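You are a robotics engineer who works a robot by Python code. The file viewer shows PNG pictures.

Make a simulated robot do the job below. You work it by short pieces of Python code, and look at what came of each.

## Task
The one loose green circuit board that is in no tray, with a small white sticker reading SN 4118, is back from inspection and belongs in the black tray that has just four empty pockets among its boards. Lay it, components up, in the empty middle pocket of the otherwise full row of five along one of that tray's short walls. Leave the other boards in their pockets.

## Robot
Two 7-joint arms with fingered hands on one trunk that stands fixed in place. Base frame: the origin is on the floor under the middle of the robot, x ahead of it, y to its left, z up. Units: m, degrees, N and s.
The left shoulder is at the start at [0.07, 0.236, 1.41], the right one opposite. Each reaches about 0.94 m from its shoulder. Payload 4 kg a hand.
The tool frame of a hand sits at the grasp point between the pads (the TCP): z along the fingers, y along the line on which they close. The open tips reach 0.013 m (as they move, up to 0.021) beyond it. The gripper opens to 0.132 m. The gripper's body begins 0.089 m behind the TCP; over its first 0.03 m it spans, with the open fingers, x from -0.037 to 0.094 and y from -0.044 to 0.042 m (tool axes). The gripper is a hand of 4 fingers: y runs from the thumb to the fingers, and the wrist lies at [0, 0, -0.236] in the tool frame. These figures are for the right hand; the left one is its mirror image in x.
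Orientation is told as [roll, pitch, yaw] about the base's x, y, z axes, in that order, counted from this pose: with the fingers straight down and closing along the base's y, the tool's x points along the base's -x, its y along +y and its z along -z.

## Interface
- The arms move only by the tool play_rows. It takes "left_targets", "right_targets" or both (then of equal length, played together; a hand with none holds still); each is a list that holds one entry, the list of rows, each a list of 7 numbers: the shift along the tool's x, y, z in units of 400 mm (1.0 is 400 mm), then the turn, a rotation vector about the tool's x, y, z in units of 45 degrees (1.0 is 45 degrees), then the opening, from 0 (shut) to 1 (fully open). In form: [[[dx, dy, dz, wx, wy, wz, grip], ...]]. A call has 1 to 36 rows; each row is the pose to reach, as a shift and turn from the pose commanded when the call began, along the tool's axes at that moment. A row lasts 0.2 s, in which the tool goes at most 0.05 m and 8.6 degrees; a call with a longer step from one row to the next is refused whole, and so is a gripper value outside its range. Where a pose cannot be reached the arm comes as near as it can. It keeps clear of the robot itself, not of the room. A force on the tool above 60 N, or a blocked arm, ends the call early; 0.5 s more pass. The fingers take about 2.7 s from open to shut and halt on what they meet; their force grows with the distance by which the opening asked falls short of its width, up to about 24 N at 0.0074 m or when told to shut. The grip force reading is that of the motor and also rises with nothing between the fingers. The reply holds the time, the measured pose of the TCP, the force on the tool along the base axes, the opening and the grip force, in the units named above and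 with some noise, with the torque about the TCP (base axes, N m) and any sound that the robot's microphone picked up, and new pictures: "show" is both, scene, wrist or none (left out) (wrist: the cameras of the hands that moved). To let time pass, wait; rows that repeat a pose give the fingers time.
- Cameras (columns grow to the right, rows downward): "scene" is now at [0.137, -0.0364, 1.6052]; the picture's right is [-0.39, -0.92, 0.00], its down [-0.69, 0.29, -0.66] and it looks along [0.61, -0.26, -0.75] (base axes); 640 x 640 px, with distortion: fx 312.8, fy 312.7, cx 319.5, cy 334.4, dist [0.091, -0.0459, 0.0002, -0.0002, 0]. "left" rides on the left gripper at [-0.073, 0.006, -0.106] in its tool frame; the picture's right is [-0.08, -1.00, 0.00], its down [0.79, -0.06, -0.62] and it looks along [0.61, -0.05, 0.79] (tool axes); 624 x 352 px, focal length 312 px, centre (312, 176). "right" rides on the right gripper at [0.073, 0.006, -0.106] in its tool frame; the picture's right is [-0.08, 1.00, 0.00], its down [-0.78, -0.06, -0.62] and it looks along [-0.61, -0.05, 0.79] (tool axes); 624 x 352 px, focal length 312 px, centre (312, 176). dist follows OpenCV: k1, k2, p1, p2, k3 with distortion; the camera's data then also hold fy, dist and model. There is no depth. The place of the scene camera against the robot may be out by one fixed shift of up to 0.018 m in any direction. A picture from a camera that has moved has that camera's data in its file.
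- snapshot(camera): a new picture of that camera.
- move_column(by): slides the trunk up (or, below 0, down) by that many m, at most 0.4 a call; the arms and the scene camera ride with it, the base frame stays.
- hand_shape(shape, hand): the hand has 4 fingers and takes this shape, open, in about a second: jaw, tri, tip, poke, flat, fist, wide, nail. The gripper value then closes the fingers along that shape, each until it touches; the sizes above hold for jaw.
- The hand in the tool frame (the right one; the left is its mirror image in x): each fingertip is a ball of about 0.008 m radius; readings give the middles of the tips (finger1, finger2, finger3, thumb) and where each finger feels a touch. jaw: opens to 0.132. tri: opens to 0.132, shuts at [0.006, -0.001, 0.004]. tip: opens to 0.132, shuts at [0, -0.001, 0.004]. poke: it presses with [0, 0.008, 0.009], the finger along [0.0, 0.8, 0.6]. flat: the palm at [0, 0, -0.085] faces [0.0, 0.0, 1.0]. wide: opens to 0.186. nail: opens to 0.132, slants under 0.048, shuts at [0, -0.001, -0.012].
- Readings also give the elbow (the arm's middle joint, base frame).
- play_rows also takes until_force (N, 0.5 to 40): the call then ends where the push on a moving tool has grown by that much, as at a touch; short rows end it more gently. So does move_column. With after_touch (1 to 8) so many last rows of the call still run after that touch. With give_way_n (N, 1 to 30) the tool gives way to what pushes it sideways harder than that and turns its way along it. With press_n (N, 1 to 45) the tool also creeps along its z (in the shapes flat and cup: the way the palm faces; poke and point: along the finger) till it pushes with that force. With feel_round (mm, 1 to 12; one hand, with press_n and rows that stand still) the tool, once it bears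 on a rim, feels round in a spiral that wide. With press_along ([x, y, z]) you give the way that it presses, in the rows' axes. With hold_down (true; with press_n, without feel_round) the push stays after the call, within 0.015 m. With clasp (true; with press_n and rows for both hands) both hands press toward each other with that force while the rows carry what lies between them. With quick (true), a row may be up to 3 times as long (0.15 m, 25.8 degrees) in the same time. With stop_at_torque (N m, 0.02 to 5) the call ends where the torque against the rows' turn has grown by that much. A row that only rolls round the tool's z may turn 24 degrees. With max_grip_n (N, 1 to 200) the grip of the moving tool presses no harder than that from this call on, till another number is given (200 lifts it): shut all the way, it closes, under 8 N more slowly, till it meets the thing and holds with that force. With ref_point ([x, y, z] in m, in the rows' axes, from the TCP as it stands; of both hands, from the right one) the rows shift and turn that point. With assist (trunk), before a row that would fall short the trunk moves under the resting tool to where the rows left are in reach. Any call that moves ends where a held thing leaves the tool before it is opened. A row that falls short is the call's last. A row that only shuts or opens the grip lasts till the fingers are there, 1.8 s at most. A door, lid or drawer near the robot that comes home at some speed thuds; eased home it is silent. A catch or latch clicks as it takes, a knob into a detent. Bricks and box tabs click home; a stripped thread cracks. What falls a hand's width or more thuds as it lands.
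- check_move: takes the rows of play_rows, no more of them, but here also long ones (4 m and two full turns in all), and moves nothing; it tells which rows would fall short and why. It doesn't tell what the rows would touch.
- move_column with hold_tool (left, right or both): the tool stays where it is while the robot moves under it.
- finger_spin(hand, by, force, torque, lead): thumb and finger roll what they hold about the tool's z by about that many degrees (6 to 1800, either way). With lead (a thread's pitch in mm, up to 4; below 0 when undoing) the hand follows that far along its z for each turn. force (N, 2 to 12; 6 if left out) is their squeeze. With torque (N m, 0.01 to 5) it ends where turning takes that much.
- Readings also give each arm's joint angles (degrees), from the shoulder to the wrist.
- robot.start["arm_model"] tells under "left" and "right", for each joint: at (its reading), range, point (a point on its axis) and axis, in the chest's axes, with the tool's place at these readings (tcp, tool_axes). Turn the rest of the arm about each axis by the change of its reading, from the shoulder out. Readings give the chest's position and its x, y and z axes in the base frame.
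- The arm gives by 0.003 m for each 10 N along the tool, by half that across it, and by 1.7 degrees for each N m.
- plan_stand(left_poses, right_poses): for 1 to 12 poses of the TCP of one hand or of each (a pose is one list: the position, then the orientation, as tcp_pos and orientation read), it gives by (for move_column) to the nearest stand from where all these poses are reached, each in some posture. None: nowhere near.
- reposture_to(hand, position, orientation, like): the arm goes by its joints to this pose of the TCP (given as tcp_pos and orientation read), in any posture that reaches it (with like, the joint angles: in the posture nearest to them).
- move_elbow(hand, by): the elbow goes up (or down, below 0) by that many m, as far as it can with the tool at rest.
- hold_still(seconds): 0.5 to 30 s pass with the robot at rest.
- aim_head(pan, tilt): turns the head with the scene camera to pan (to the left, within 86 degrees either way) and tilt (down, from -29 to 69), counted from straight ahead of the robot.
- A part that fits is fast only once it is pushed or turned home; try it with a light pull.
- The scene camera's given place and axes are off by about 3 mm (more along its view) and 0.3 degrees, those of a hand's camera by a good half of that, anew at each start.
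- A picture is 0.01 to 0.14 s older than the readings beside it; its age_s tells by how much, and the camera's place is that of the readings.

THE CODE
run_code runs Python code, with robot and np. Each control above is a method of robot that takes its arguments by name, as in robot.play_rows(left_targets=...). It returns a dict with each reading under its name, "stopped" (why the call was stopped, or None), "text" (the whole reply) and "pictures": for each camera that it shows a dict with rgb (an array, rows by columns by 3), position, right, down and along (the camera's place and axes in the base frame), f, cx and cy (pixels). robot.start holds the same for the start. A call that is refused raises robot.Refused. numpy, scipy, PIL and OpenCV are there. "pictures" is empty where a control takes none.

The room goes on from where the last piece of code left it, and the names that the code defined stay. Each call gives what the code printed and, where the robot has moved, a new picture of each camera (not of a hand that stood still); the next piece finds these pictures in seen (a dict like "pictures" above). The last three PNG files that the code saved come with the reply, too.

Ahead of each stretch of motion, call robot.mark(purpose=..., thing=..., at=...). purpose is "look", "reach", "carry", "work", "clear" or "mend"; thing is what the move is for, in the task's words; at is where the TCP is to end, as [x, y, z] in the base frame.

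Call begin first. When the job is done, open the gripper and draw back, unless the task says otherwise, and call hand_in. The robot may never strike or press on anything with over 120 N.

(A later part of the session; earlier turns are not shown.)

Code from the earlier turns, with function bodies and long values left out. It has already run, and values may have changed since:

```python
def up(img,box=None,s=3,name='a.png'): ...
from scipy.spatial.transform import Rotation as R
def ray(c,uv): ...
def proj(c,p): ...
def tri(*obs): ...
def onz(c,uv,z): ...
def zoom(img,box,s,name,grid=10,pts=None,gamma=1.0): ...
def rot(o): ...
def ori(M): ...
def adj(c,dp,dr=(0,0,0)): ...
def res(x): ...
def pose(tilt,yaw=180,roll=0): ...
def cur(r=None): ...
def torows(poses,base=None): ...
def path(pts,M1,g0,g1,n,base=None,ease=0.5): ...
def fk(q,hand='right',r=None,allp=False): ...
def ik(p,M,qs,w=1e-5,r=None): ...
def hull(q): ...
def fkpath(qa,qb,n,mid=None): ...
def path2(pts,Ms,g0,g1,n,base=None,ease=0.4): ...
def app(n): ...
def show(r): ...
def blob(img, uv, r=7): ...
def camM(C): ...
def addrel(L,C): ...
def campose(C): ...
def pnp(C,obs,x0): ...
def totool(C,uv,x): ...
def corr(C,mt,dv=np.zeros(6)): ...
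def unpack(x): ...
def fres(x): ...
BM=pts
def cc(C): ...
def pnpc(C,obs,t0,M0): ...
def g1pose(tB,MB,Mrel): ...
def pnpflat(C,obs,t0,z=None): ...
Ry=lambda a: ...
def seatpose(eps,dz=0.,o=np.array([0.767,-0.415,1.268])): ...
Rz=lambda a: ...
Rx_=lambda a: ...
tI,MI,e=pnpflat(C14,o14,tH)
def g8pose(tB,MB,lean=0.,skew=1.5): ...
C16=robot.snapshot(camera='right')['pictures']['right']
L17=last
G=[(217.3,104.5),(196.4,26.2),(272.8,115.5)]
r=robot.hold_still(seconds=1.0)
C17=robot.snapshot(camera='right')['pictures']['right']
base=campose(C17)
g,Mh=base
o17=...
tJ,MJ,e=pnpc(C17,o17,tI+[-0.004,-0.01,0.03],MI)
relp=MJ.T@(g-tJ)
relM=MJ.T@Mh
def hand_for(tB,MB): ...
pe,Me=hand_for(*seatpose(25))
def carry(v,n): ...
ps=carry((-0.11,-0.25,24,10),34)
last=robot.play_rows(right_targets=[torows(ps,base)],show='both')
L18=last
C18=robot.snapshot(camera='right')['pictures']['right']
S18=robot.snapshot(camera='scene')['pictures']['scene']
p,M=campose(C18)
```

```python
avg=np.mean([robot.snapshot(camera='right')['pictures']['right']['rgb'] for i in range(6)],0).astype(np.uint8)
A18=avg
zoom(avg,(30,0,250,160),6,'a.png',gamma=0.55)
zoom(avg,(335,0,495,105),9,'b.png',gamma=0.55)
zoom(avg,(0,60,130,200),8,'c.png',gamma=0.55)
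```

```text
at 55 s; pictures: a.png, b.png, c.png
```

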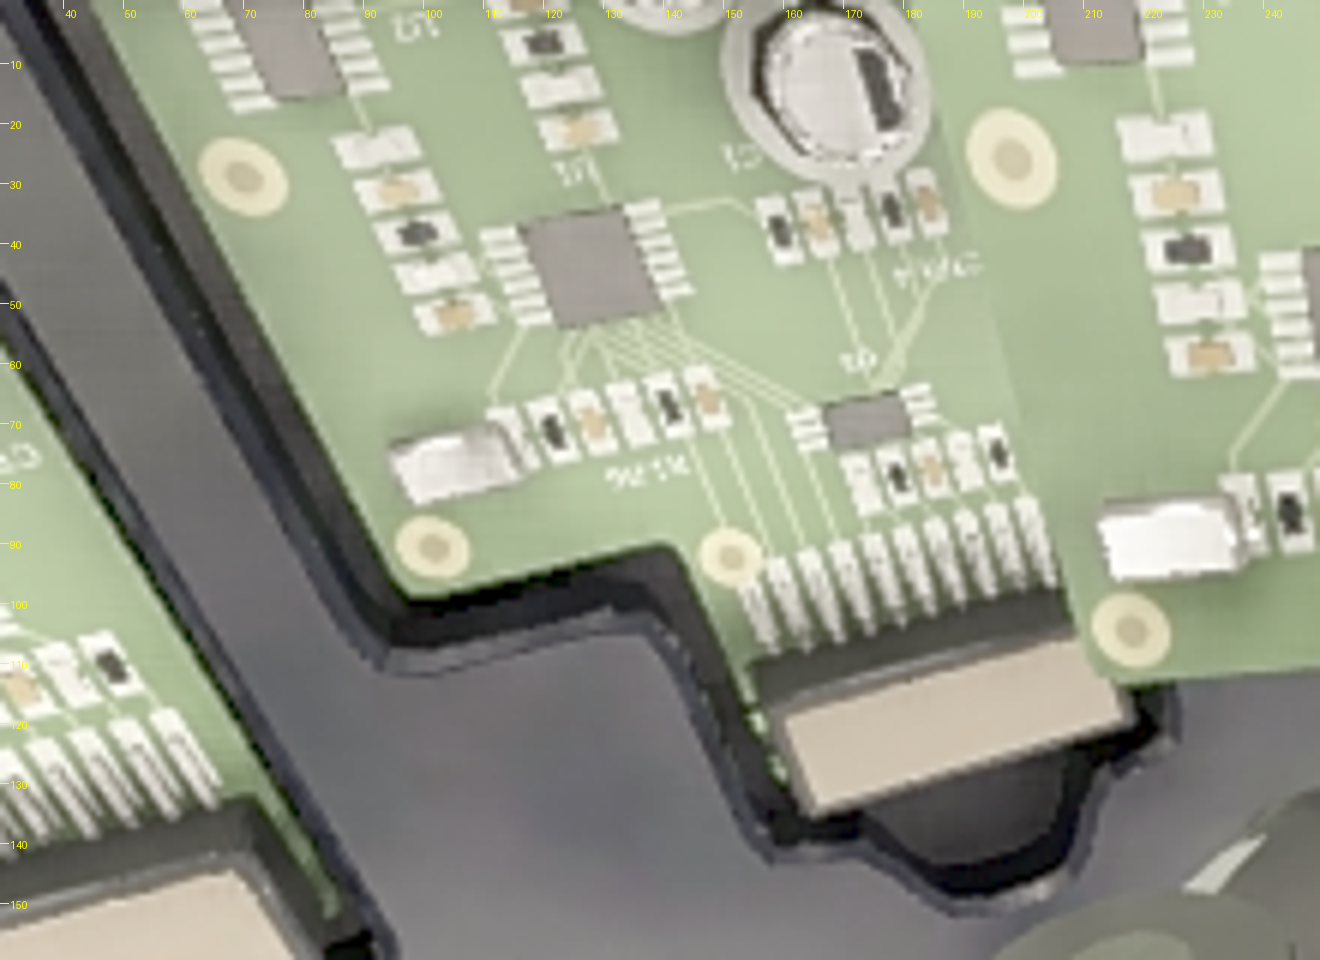

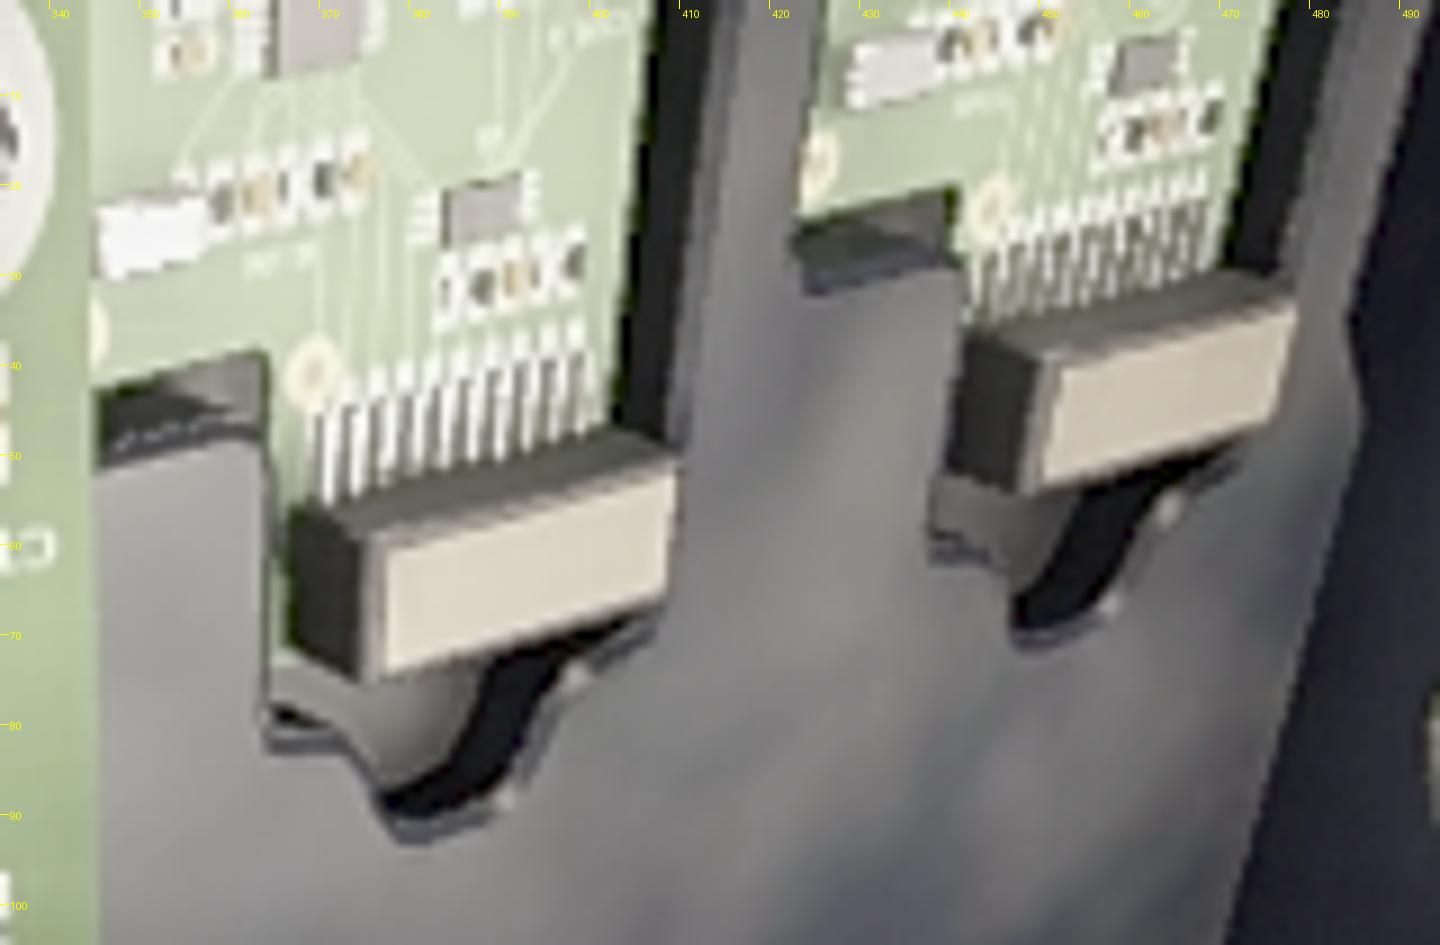

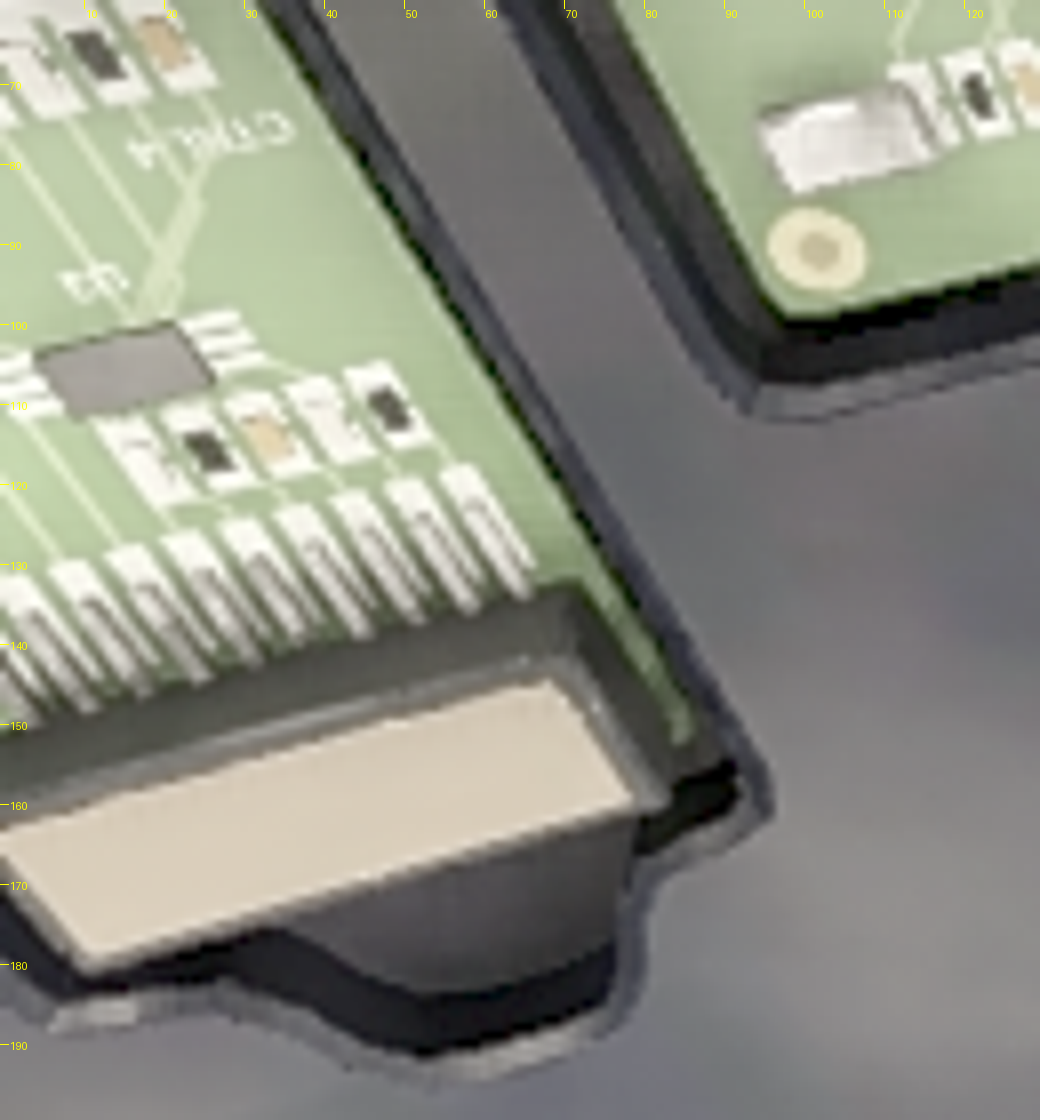

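```python
p,M=campose(C16);Mb=M@relM.T;tb=p-Mb@relp
def onboard(C,uv,tb,Mb,z):
    o,d=ray(cc(C),uv);o=Mb.T@(o-tb);d=Mb.T@d;return o+d*(z-o[2])/d[2]
ex={'R2':(244.5,85.5),'R3':(252,85),'R5':(268,83.5),'R6':(275.7,83),'K2':(310.3,104.7),'K3':(318,104.3),'K5':(333,103.3),'T':(262.5,22.5),'L2':(224.5,32.3),'L3':(226.5,41.5),'L5':(230.5,59.3),'D1':(299.2,49),'D2':(307.5,48.3),'D4':(324.3,47.3),'D5':(332.8,46.3)}
for k,uv in ex.items(): BM[k]=onboard(C16,uv,tb,Mb,0.0006)
for k,uv in {'bin':(272,152),'bif':(342.7,146.8),'bof':(342.7,166.5),'bon':(275.5,171.7)}.items(): BM[k]=onboard(C16,uv,tb,Mb,0.0107);print(k,BM[k])
nb={2:{'pNR':(101.7,90.6),'pN':(70,28.8),'pT':(151.3,92.3),'R2':(121.8,71.3),'R3':(128.3,70),'R5':(141.2,67.2),'R6':(147.7,66),'K2':(179,78.8),'K3':(185,77.4),'K5':(196,74.7),'T':(125.8,21),'L2':(95.5,31.3),'L3':(98.7,38.3),'L5':(105.2,52),'D1':(159.4,37.8),'D2':(165.8,36.7),'D4':(178.2,34.5),'D5':(184.2,33.2),'bin':(159.7,117.8),'bon':(165.3,134.7),'bof':(218,119.5)},
4:{'pT':(369.3,41),'R2':(359.2,21.8),'R3':(363.3,21.2),'R5':(370.3,19.3),'R6':(374.2,18.5),'K2':(388,31.2),'K3':(391.8,30.2),'K5':(398.3,28.5),'L5':(355.3,5.3),'bin':(377.3,59.2),'bif':(409.5,51.2),'bof':(407.7,66),'bon':(377,74.3)},
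5:{'pT':(444.6,22.7),'pNR':(425,17.3),'K2':(460.5,14.2),'K3':(463.8,13.5),'K5':(469.3,12.3),'bin':(451.8,41),'bif':(478.7,33.5),'bof':(475.7,47.3),'bon':(450.2,53.5)},
1:{'K2':(25.5,116),'K3':(33,114),'K5':(48,110.5),'D4':(11.7,66.7),'D5':(20,65),'bif':(67.8,144.3),'bof':(78.5,160),'bon':(10.5,180.3)}}
NB={}
for i,o in nb.items():
    t,Mq,e=pnpflat(C18,o,np.array([0.767+0.072*(i-3),-0.415,1.268]));print(i,t,R.from_matrix(Mq).as_euler('xyz',degrees=True)[2].round(2),np.abs(e).max().round(2));NB[i]=t
zb=np.average([NB[i][2] for i in(1,2,4)],weights=[1,3,1]);print('zb',zb)
for i,o in nb.items():
    t,Mq,e=pnpflat(C18,o,NB[i],zb);print(i,t,R.from_matrix(Mq).as_euler('xyz',degrees=True)[2].round(2),np.abs(e).max().round(2));NB[i]=t
c18=cc(C18)
for h in(0.003,0.0045,0.006):
    print('h',h)
    print(' r2 near rim',[onz(c18,uv,zb+h)[:2] for uv in[(32,4),(60,55),(89,105)]],'notch rim',[onz(c18,uv,zb+h)[:2] for uv in[(100,112),(130,104.7)]],'tab near',[onz(c18,uv,zb+h)[:2] for uv in[(141,112),(155,139)]],'end',[onz(c18,uv,zb+h)[:2] for uv in[(165,143),(219,127),(198,150.5)]])
    print(' r4 notch rim',[onz(c18,uv,zb+h)[:2] for uv in[(346,51.3),(361,48.3)]],'tab near',[onz(c18,uv,zb+h)[:2] for uv in[(363.7,55),(363.7,78)]],'end',[onz(c18,uv,zb+h)[:2] for uv in[(368,83),(405,71.5),(383,92.5)]],'far',[onz(c18,uv,zb+h)[:2] for uv in[(417,3),(411.5,45)]])
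    print(' r1 far',[onz(c18,uv,zb+h)[:2] for uv in[(39,61),(94,152)]],'end',[onz(c18,uv,zb+h)[:2] for uv in[(12,188),(90,165),(60,193.5)]])
```

```text
bin [ 0.0229 -0.0139  0.0107]
bif [ 0.0514 -0.0142  0.0107]
bof [ 0.0514 -0.0241  0.0107]
bon [ 0.023  -0.0238  0.0107]
2 [ 0.6945 -0.4159  1.2671] 0.67 1.02
4 [ 0.837  -0.4164  1.2663] 1.55 1.49
5 [ 0.9047 -0.4148  1.2689] 0.52 1.0
1 [ 0.6237 -0.4164  1.2652] -0.49 1.05
zb 1.2665778889185324
2 [ 0.6945 -0.4161  1.2666] 0.67 1.23
4 [ 0.8368 -0.4163  1.2666] 1.55 1.53
5 [ 0.9076 -0.4158  1.2666] 0.66 0.9
1 [ 0.6241 -0.4159  1.2666] -0.53 1.24
h 0.003
 r2 near rim [array([ 0.6895, -0.3729]), array([ 0.6895, -0.393 ]), array([ 0.6901, -0.4171])] notch rim [array([ 0.6929, -0.4217]), array([ 0.7069, -0.4217])] tab near [array([ 0.7103, -0.4268]), array([ 0.7113, -0.444 ])] end [array([ 0.7154, -0.4481]), array([ 0.7474, -0.4479]), array([ 0.7313, -0.4592])]
 r4 notch rim [array([ 0.84  , -0.4212]), array([ 0.8521, -0.4216])] tab near [array([ 0.8546, -0.4265]), array([ 0.8554, -0.4429])] end [array([ 0.8594, -0.4476]), array([ 0.8944, -0.447 ]), array([ 0.8743, -0.4589])] far [array([ 0.8977, -0.4005]), array([ 0.8976, -0.428 ])]
 r1 far [array([ 0.6811, -0.3938]), array([ 0.6814, -0.4415])] end [array([ 0.6417, -0.4482]), array([ 0.6766, -0.4481]), array([ 0.6571, -0.4593])]
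h 0.0045
 r2 near rim [array([ 0.6898, -0.3728]), array([ 0.6898, -0.3927]), array([ 0.6903, -0.4165])] notch rim [array([ 0.6932, -0.4211]), array([ 0.7071, -0.4211])] tab near [array([ 0.7104, -0.4263]), array([ 0.7114, -0.4432])] end [array([ 0.7155, -0.4473]), array([ 0.7472, -0.4472]), array([ 0.7312, -0.4584])]
 r4 notch rim [array([ 0.8391, -0.4206]), array([ 0.851, -0.421])] tab near [array([ 0.8535, -0.4259]), array([ 0.8542, -0.4421])] end [array([ 0.8583, -0.4468]), array([ 0.8929, -0.4463]), array([ 0.873, -0.458])] far [array([ 0.8962, -0.4001]), array([ 0.8961, -0.4274])]
 r1 far [array([ 0.6815, -0.3935]), array([ 0.6817, -0.4408])] end [array([ 0.6424, -0.4474]), array([ 0.6769, -0.4473]), array([ 0.6577, -0.4584])]
h 0.006
 r2 near rim [array([ 0.69  , -0.3726]), array([ 0.69  , -0.3924]), array([ 0.6906, -0.416 ])] notch rim [array([ 0.6934, -0.4206]), array([ 0.7072, -0.4206])] tab near [array([ 0.7105, -0.4257]), array([ 0.7115, -0.4425])] end [array([ 0.7155, -0.4465]), array([ 0.747 , -0.4464]), array([ 0.7311, -0.4575])]
 r4 notch rim [array([ 0.8381, -0.4201]), array([ 0.8499, -0.4205])] tab near [array([ 0.8523, -0.4253]), array([ 0.8531, -0.4414])] end [array([ 0.8571, -0.4461]), array([ 0.8915, -0.4455]), array([ 0.8718, -0.4571])] far [array([ 0.8947, -0.3998]), array([ 0.8947, -0.4268])]
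 r1 far [array([ 0.6818, -0.3932]), array([ 0.6821, -0.4401])] end [array([ 0.6431, -0.4467]), array([ 0.6773, -0.4466]), array([ 0.6582, -0.4575])]
at 55 s; pictures: none, as the robot has not moved
```

```python
EPS=23.8
thb=relp+relM@np.array([0,-0.0227,0.0031]);print('thumb in board',thb,'finger',relp+relM@np.array([0,0.0202,0.0044]))
Mb=Rz(0.2)@Ry(-EPS);ztop=zb+0.0045
oz=ztop+0.0105-(Mb@thb)[2];print('origin z when thumb touches',oz,'near bottom edge',oz+(Mb@[0,0,-0.0016])[2],'rim',ztop)
oP=np.array([0.7655,-0.4165,oz])
pe,Me=hand_for(oP,Mb);print(pe,ori(Me))
base=campose(C18)
ps=path([pe+[-0.008,0.001,0.033],pe+[0,0,0.014]],Me,0,0,8,base=base,ease=0.9)
t=robot.check_move(right_targets=[torows(ps+[(pe,Me,0),(pe-[0,0,0.004],Me,0)],base)])['text'];print(t)
if 'every row' in t:
    robot.mark(purpose="carry",thing="circuit board SN 4118 into the empty middle pocket",at=[float(v) for v in pe])
    last=robot.play_rows(right_targets=[torows(ps,base)],show='both');show(last)
    L19=last;addrel(L19,last['pictures']['right']);sn=[robot.snapshot(camera='right')['pictures']['right'] for i in range(5)];C19=sn[-1]
    A19=np.mean([s['rgb'] for s in sn],0).astype(np.uint8)
    p,M=campose(C19);print(p,ori(M),ps[-1][0])
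    rim=[(0.7615,y,ztop) for y in(-0.385,-0.40,-0.417)]+[(0.765,-0.421,ztop),(0.7785,-0.421,ztop),(0.7825,-0.43,ztop),(0.7825,-0.443,ztop),(0.787,-0.447,ztop),(0.8025,-0.458,ztop),(0.8246,-0.443,ztop),(0.8246,-0.42,ztop),(0.8246,-0.40,ztop)]
    zoom(A19,(100,0,420,220),4,'a.png',gamma=0.55,pts=proj(cc(C19),rim))
    zoom(robot.snapshot(camera='scene')['pictures']['scene']['rgb'],(300,130,420,230),9,'b.png',gamma=0.6)
```

```text
thumb in board [ 0.015  -0.0174  0.0066] finger [ 0.0579 -0.0166  0.0079]
origin z when thumb touches 1.269523940424364 near bottom edge 1.2680600049558042 rim 1.2710778889185324
[ 0.7954 -0.4334  1.2947] [ 27.2764  -0.7621 -89.0914]
every row is in reach
right fingertips at the last pose, as now bent (base frame): [[0.865, -0.409, 1.322], [0.816, -0.433, 1.295], [0.867, -0.455, 1.323], [0.776, -0.434, 1.277]]
t 57.3
stopped None
right_tcp_pos [0.7951, -0.4338, 1.3081]
right_orientation [27.1, -0.4, -89.2]
right_wrist_force [-1.0, -0.5, 0.0]
right_wrist_torque [0.02, 0.0, -0.02]
right_gripper_width 0.0273
right_grip_force 10.2
right_fingertips [[0.0231, 0.0774, 0.0039], [-0.0003, 0.0202, 0.0044], [-0.023, 0.0777, 0.0038], [-0.0002, -0.0227, 0.0031]]
right_joint angles [117.0, 28.2, -129.5, 37.4, -63.1, 30.2, 105.8]
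right_elbow [0.3607, -0.3791, 1.5418]
chest position [0.0052, -0.0013, 1.4112]
>> right_touch: [-, [-0.0001, 0.0138, 0.0055], -, [0.0005, -0.0164, 0.0038]]
[ 0.7958 -0.4323  1.3084] [ 27.1702  -0.359  -89.214 ] [ 0.7954 -0.4334  1.3087]
at 57 s; pictures: scene, right, a.png, b.png
```

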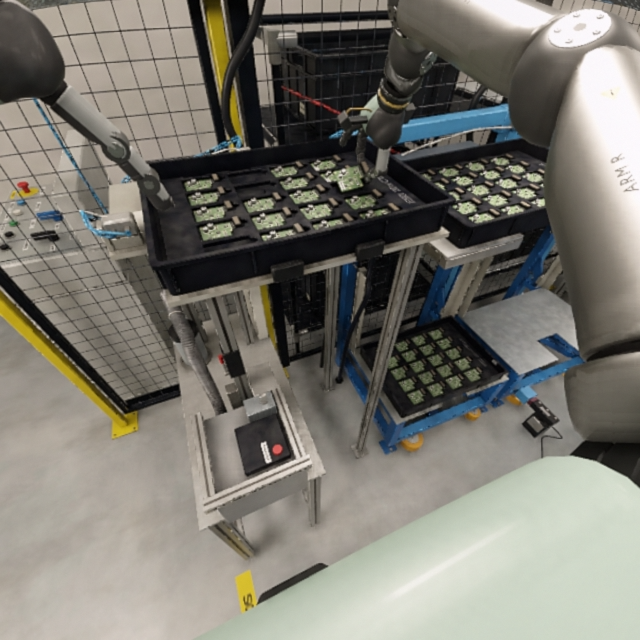

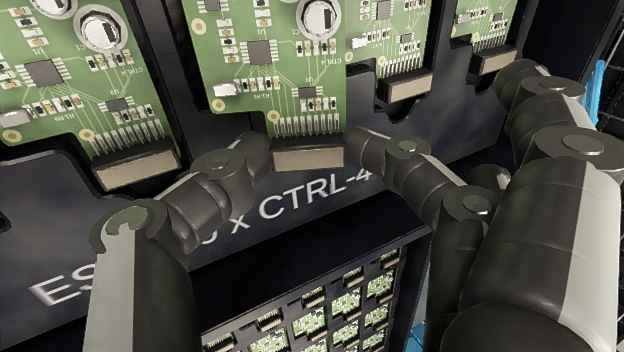

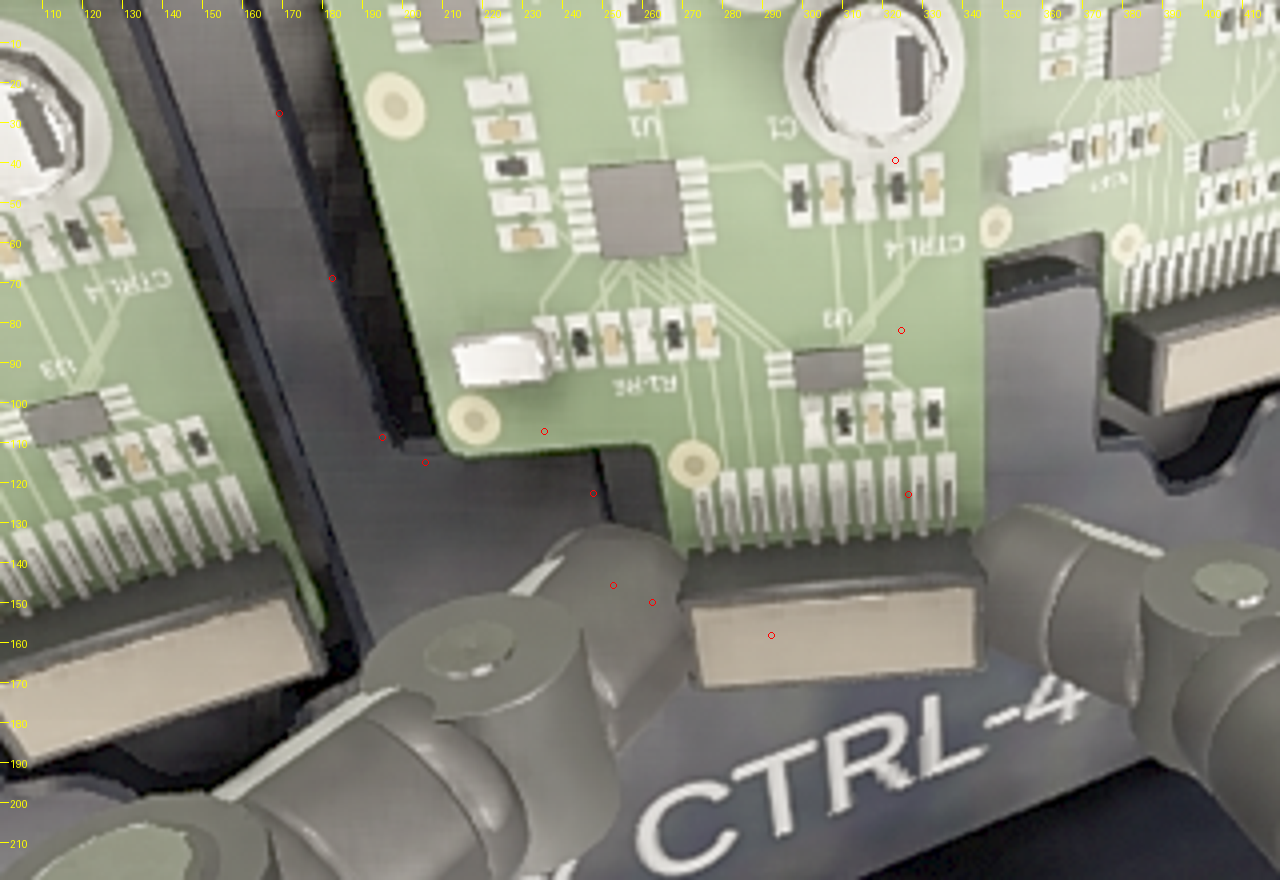

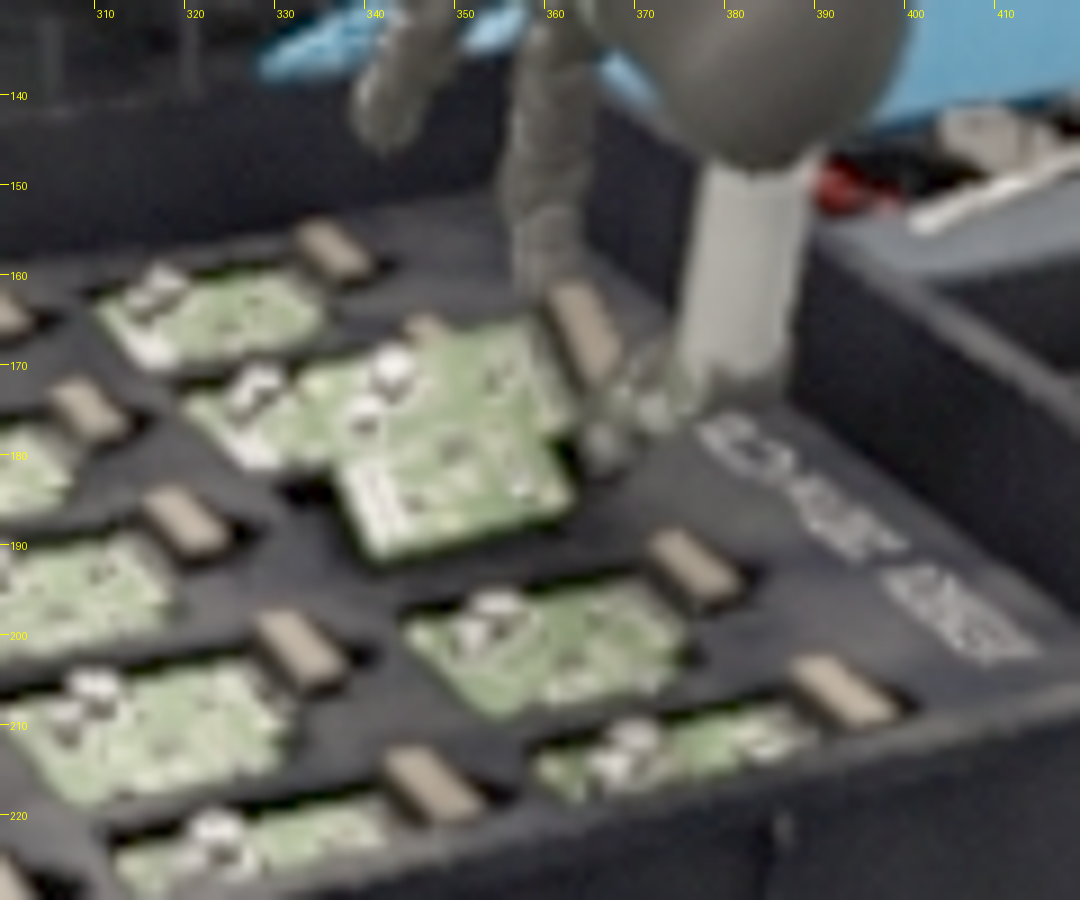

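```python
zoom(A19,(0,0,220,200),6,'a.png',gamma=0.55)
zoom(A19,(340,0,450,125),9,'b.png',gamma=0.55)
zoom(A19,(150,60,290,150),9,'c.png',gamma=0.4)
```

```text
at 57 s; pictures: a.png, b.png, c.png
```

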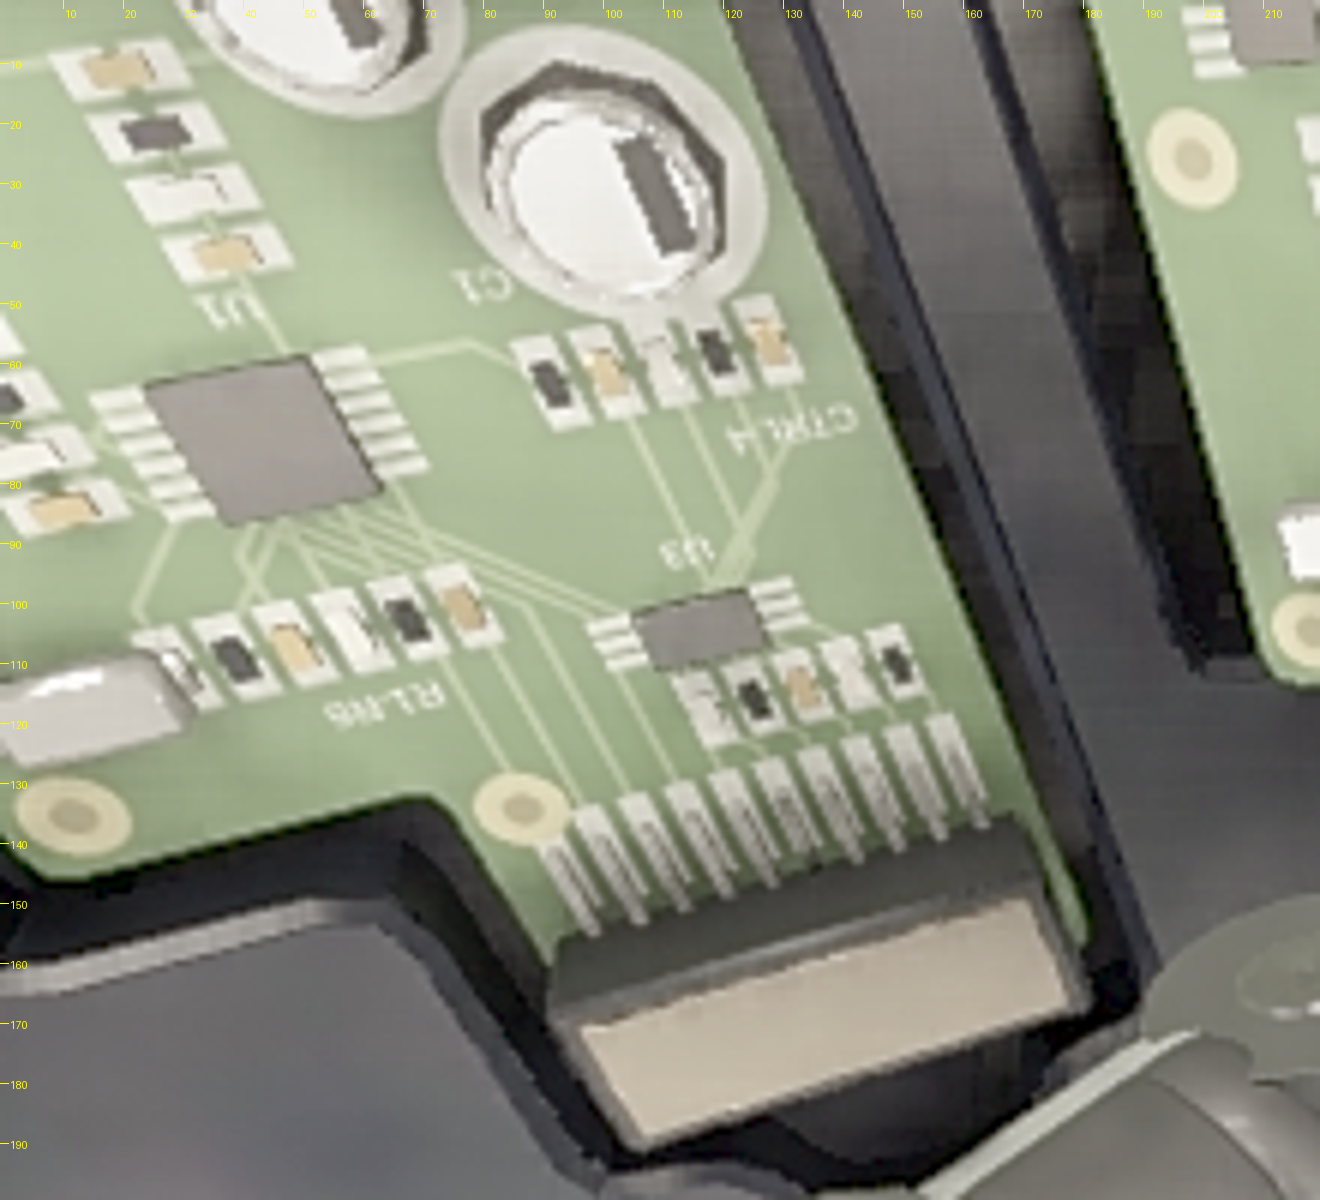

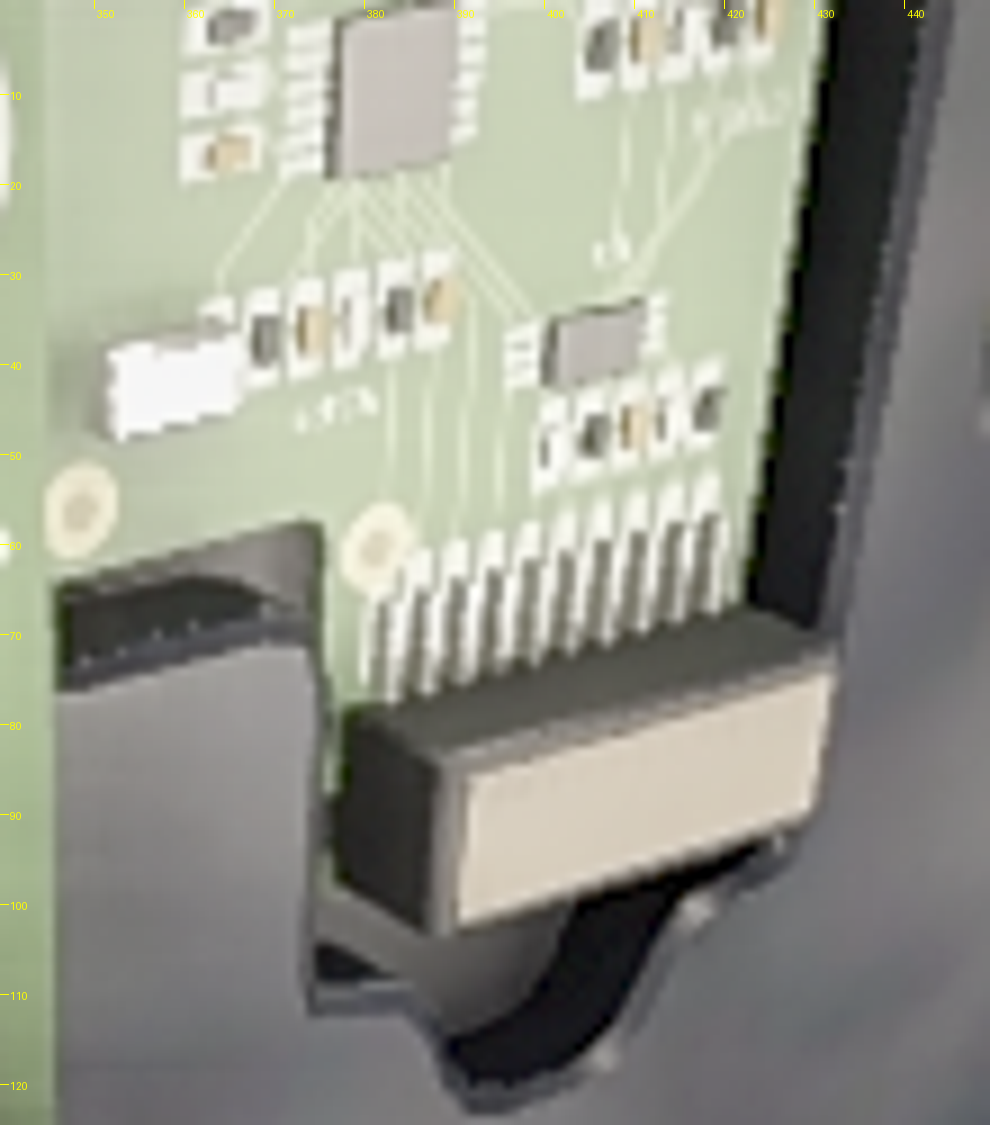

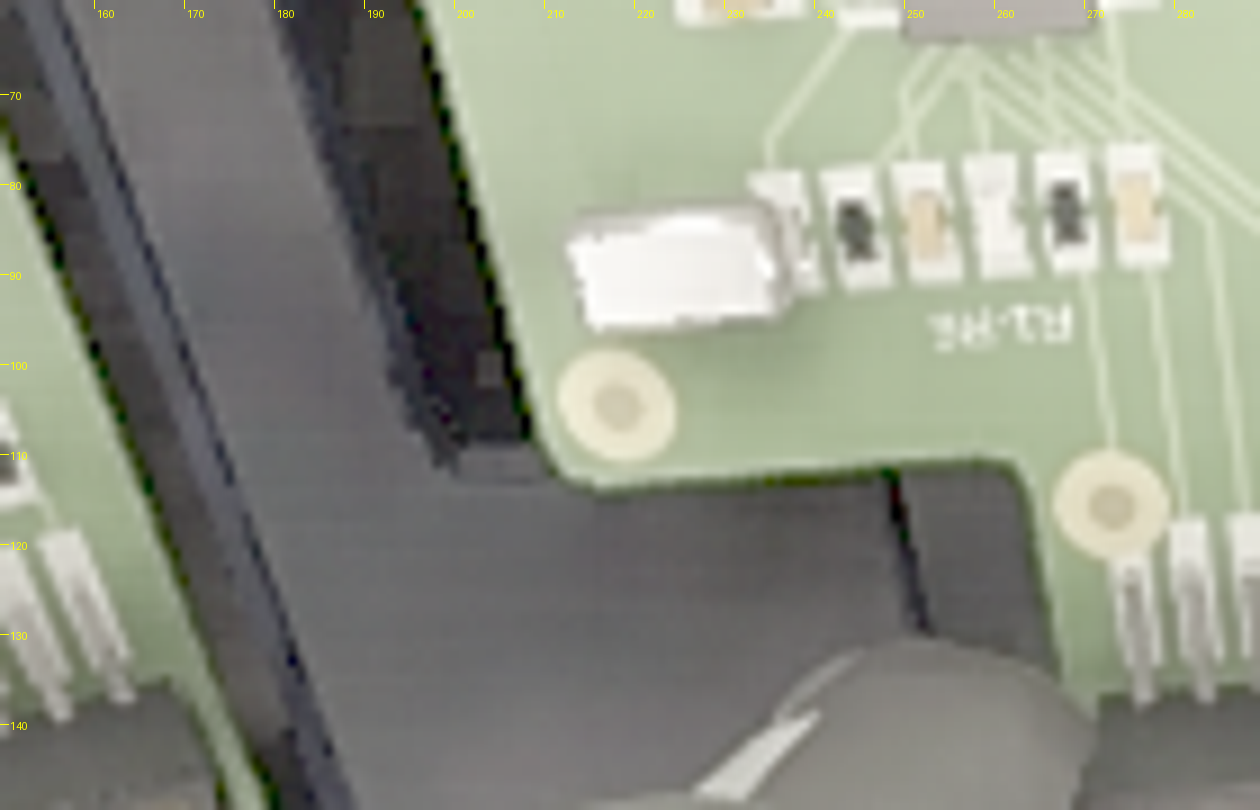

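```python
n19={2:{'pNR':(11.8,135.5),'pT':(86.4,134.3),'R2':(38.7,109),'R3':(49,107.3),'R5':(67.3,103),'R6':(76.7,101),'K2':(125.3,116),'K3':(133.3,114),'K5':(149,110),'T':(37.5,41.7),'L5':(10.3,84.5),'D1':(91.3,63),'D2':(101,61.3),'D4':(118.7,58),'D5':(127.5,56.3),'bin':(96.3,170.7),'bif':(169.7,149.3),'bof':(177.3,167),'bon':(106.3,190)},
4:{'pNR':(348.5,56),'pT':(381.5,60.2),'R2':(369,37.2),'R3':(374,36.2),'R5':(383.8,33.8),'R6':(388.5,32.8),'K2':(405.5,47.8),'K3':(409.8,46.8),'K5':(418.2,44.8),'L5':(364.7,16.4),'D1':(406.3,4.5),'bin':(391.5,85.5),'bif':(432.3,74.3),'bof':(429.7,90.7),'bon':(390,102.3)}}
N2={}
for i,o in n19.items():
    t,Mq,e=pnpflat(C19,o,NB[i]);print(i,t,t-NB[i],R.from_matrix(Mq).as_euler('xyz',degrees=True)[2].round(2),np.abs(e).max().round(2));N2[i]=t
zb2=(N2[2][2]*2+N2[4][2])/3;print(zb2)
c19=cc(C19)
for h in(0.0035,0.0045,0.0055):
    z=zb2+h
    print(h,'r3 near',[onz(c19,uv,z)[:2] for uv in[(161.5,2),(179,60),(193,103)]],'r3 notch',onz(c19,(205,113),z)[:2],'r3 tabnear',onz(c19,(249,120),z)[:2],'r2 far',[onz(c19,uv,z)[:2] for uv in[(135.5,2),(189,148)]],'r4 far',[onz(c19,uv,z)[:2] for uv in[(445,2),(434,65)]])
    print('   notch r2',[onz(c19,uv,z)[:2] for uv in[(10,165.5),(50,154)]],'notch r4',[onz(c19,uv,z)[:2] for uv in[(348,76),(368,71)]],'end r4',onz(c19,(380,112.3),z)[:2])
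oh={'pNR':(218,104.4),'pN':(198.2,25.8),'pT':(273,115.8),'R2':(244.7,85),'R3':(252.4,84.3),'R5':(268.1,83),'R6':(275.8,82.5),'K2':(310.3,104.5),'K3':(318,104),'K5':(333,102.5),'T':(263,22.2),'L2':(225.5,31.5),'L3':(227.5,41),'L5':(231,58.7),'D1':(299,48.5),'D2':(307.5,47.7),'D4':(324,46.5),'D5':(332.5,45.5),'bin':(272.3,152),'bif':(342.7,146.3),'bof':(342.7,165.7),'bon':(275.5,171.3)}
p,M=campose(C19);Mb0=M@relM.T;tb0=p-Mb0@relp
tK,MK,e=pnpc(C19,oh,tb0,Mb0);print(tb0,R.from_matrix(Mb0).as_euler('xyz',degrees=True));print(tK,R.from_matrix(MK).as_euler('xyz',degrees=True),np.abs(e).max())
for k in('NR','NL'): print(k,tK+MK@BM[k],tb0+Mb0@BM[k])
```

```text
2 [ 0.6952 -0.4149  1.2667] [0.0007 0.0012 0.0002] 0.21 1.64
4 [ 0.8374 -0.415   1.2673] [0.0007 0.0013 0.0007] 1.27 0.98
1.2669188506700555
0.0035 r3 near [array([ 0.7616, -0.3767]), array([ 0.7613, -0.3966]), array([ 0.7614, -0.4146])] r3 notch [ 0.765  -0.4202] r3 tabnear [ 0.7834 -0.4291] r2 far [array([ 0.7536, -0.3757]), array([ 0.7538, -0.4345])] r4 far [array([ 0.898 , -0.3941]), array([ 0.8981, -0.427 ])]
   notch r2 [array([ 0.6935, -0.421 ]), array([ 0.7063, -0.4205])] notch r4 [array([ 0.8385, -0.4202]), array([ 0.8509, -0.4203])] end r4 [ 0.8609 -0.447 ]
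0.0045 r3 near [array([ 0.7616, -0.3766]), array([ 0.7613, -0.3964]), array([ 0.7614, -0.4142])] r3 notch [ 0.7649 -0.4198] r3 tabnear [ 0.7832 -0.4286] r2 far [array([ 0.7536, -0.3756]), array([ 0.7538, -0.4339])] r4 far [array([ 0.8969, -0.3938]), array([ 0.897 , -0.4265])]
   notch r2 [array([ 0.694 , -0.4205]), array([ 0.7067, -0.4201])] notch r4 [array([ 0.8378, -0.4198]), array([ 0.8501, -0.4199])] end r4 [ 0.8601 -0.4464]
0.0055 r3 near [array([ 0.7615, -0.3765]), array([ 0.7612, -0.3961]), array([ 0.7613, -0.4138])] r3 notch [ 0.7648 -0.4193] r3 tabnear [ 0.7829 -0.4281] r2 far [array([ 0.7536, -0.3755]), array([ 0.7538, -0.4334])] r4 far [array([ 0.8959, -0.3936]), array([ 0.8959, -0.426 ])]
   notch r2 [array([ 0.6944, -0.4201]), array([ 0.707 , -0.4197])] notch r4 [array([ 0.8372, -0.4193]), array([ 0.8494, -0.4194])] end r4 [ 0.8593 -0.4457]
[ 0.766  -0.4152  1.2834] [  0.4387 -23.6882  -0.1003]
[ 0.7662 -0.4153  1.2829] [ -1.3689 -23.3441  -0.0993] 0.6099905659126819
NR [ 0.7662 -0.4153  1.2829] [ 0.766  -0.4152  1.2834]
NL [ 0.7668 -0.3629  1.2817] [ 0.7659 -0.3627  1.2837]
at 57 s; pictures: none, as the robot has not moved
```

```python
base=campose(C19);p,M=base
ps=path([p+np.array([-0.0003,0,-0.0128])],M,0,0,5,base=base,ease=0.9)
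last=robot.play_rows(right_targets=[torows(ps,base)],until_force=2.0,show='wrist');show(last)
L20=last;addrel(L20,last['pictures']['right']);sn=[robot.snapshot(camera='right')['pictures']['right'] for i in range(5)];C20=sn[-1]
A20=np.mean([s['rgb'] for s in sn],0).astype(np.uint8)
p2,M2=campose(C20);print(p2,p2-p,ori(M2))
zoom(A20,(90,0,420,220),4,'a.png',gamma=0.5)
zoom(A20,(150,60,290,150),9,'b.png',gamma=0.4)
zoom(np.mean([robot.snapshot(camera='scene')['pictures']['scene']['rgb'] for i in range(4)],0).astype(np.uint8),(310,150,400,220),12,'c.png',gamma=0.55)
```

```text
t 58.9
stopped stopped in row 5 (right hand): the force on the tool changed by as much as was asked; the commanded pose now lies on the row's line, as far along as the tool got
right_tcp_pos [0.7943, -0.4343, 1.2981]
right_orientation [27.1, -0.4, -89.2]
right_wrist_force [0.9, 0.6, 1.2]
right_wrist_torque [-0.03, -0.03, -0.04]
right_gripper_width 0.027
right_grip_force 9.7
right_fingertips [[0.0231, 0.0774, 0.0039], [-0.0003, 0.0202, 0.0044], [-0.023, 0.0777, 0.0038], [-0.0002, -0.0227, 0.0031]]
right_joint angles [116.3, 29.5, -127.8, 39.1, -62.9, 28.1, 105.9]
right_elbow [0.3597, -0.3837, 1.5354]
chest position [0.0052, -0.0017, 1.4115]
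>> right_touch: [-, [0.0003, 0.0149, 0.0056], -, [0.0002, -0.0165, 0.0047]]
>> stopped in row 5 (right hand): the force on the tool changed by as much as was asked; the commanded pose now lies on the row's line, as far along as the tool got
[ 0.7932 -0.4326  1.2983] [-0.0026 -0.0003 -0.0101] [ 26.9627  -0.4016 -89.2747]
at 59 s; pictures: scene, right, a.png, b.png, c.png
```

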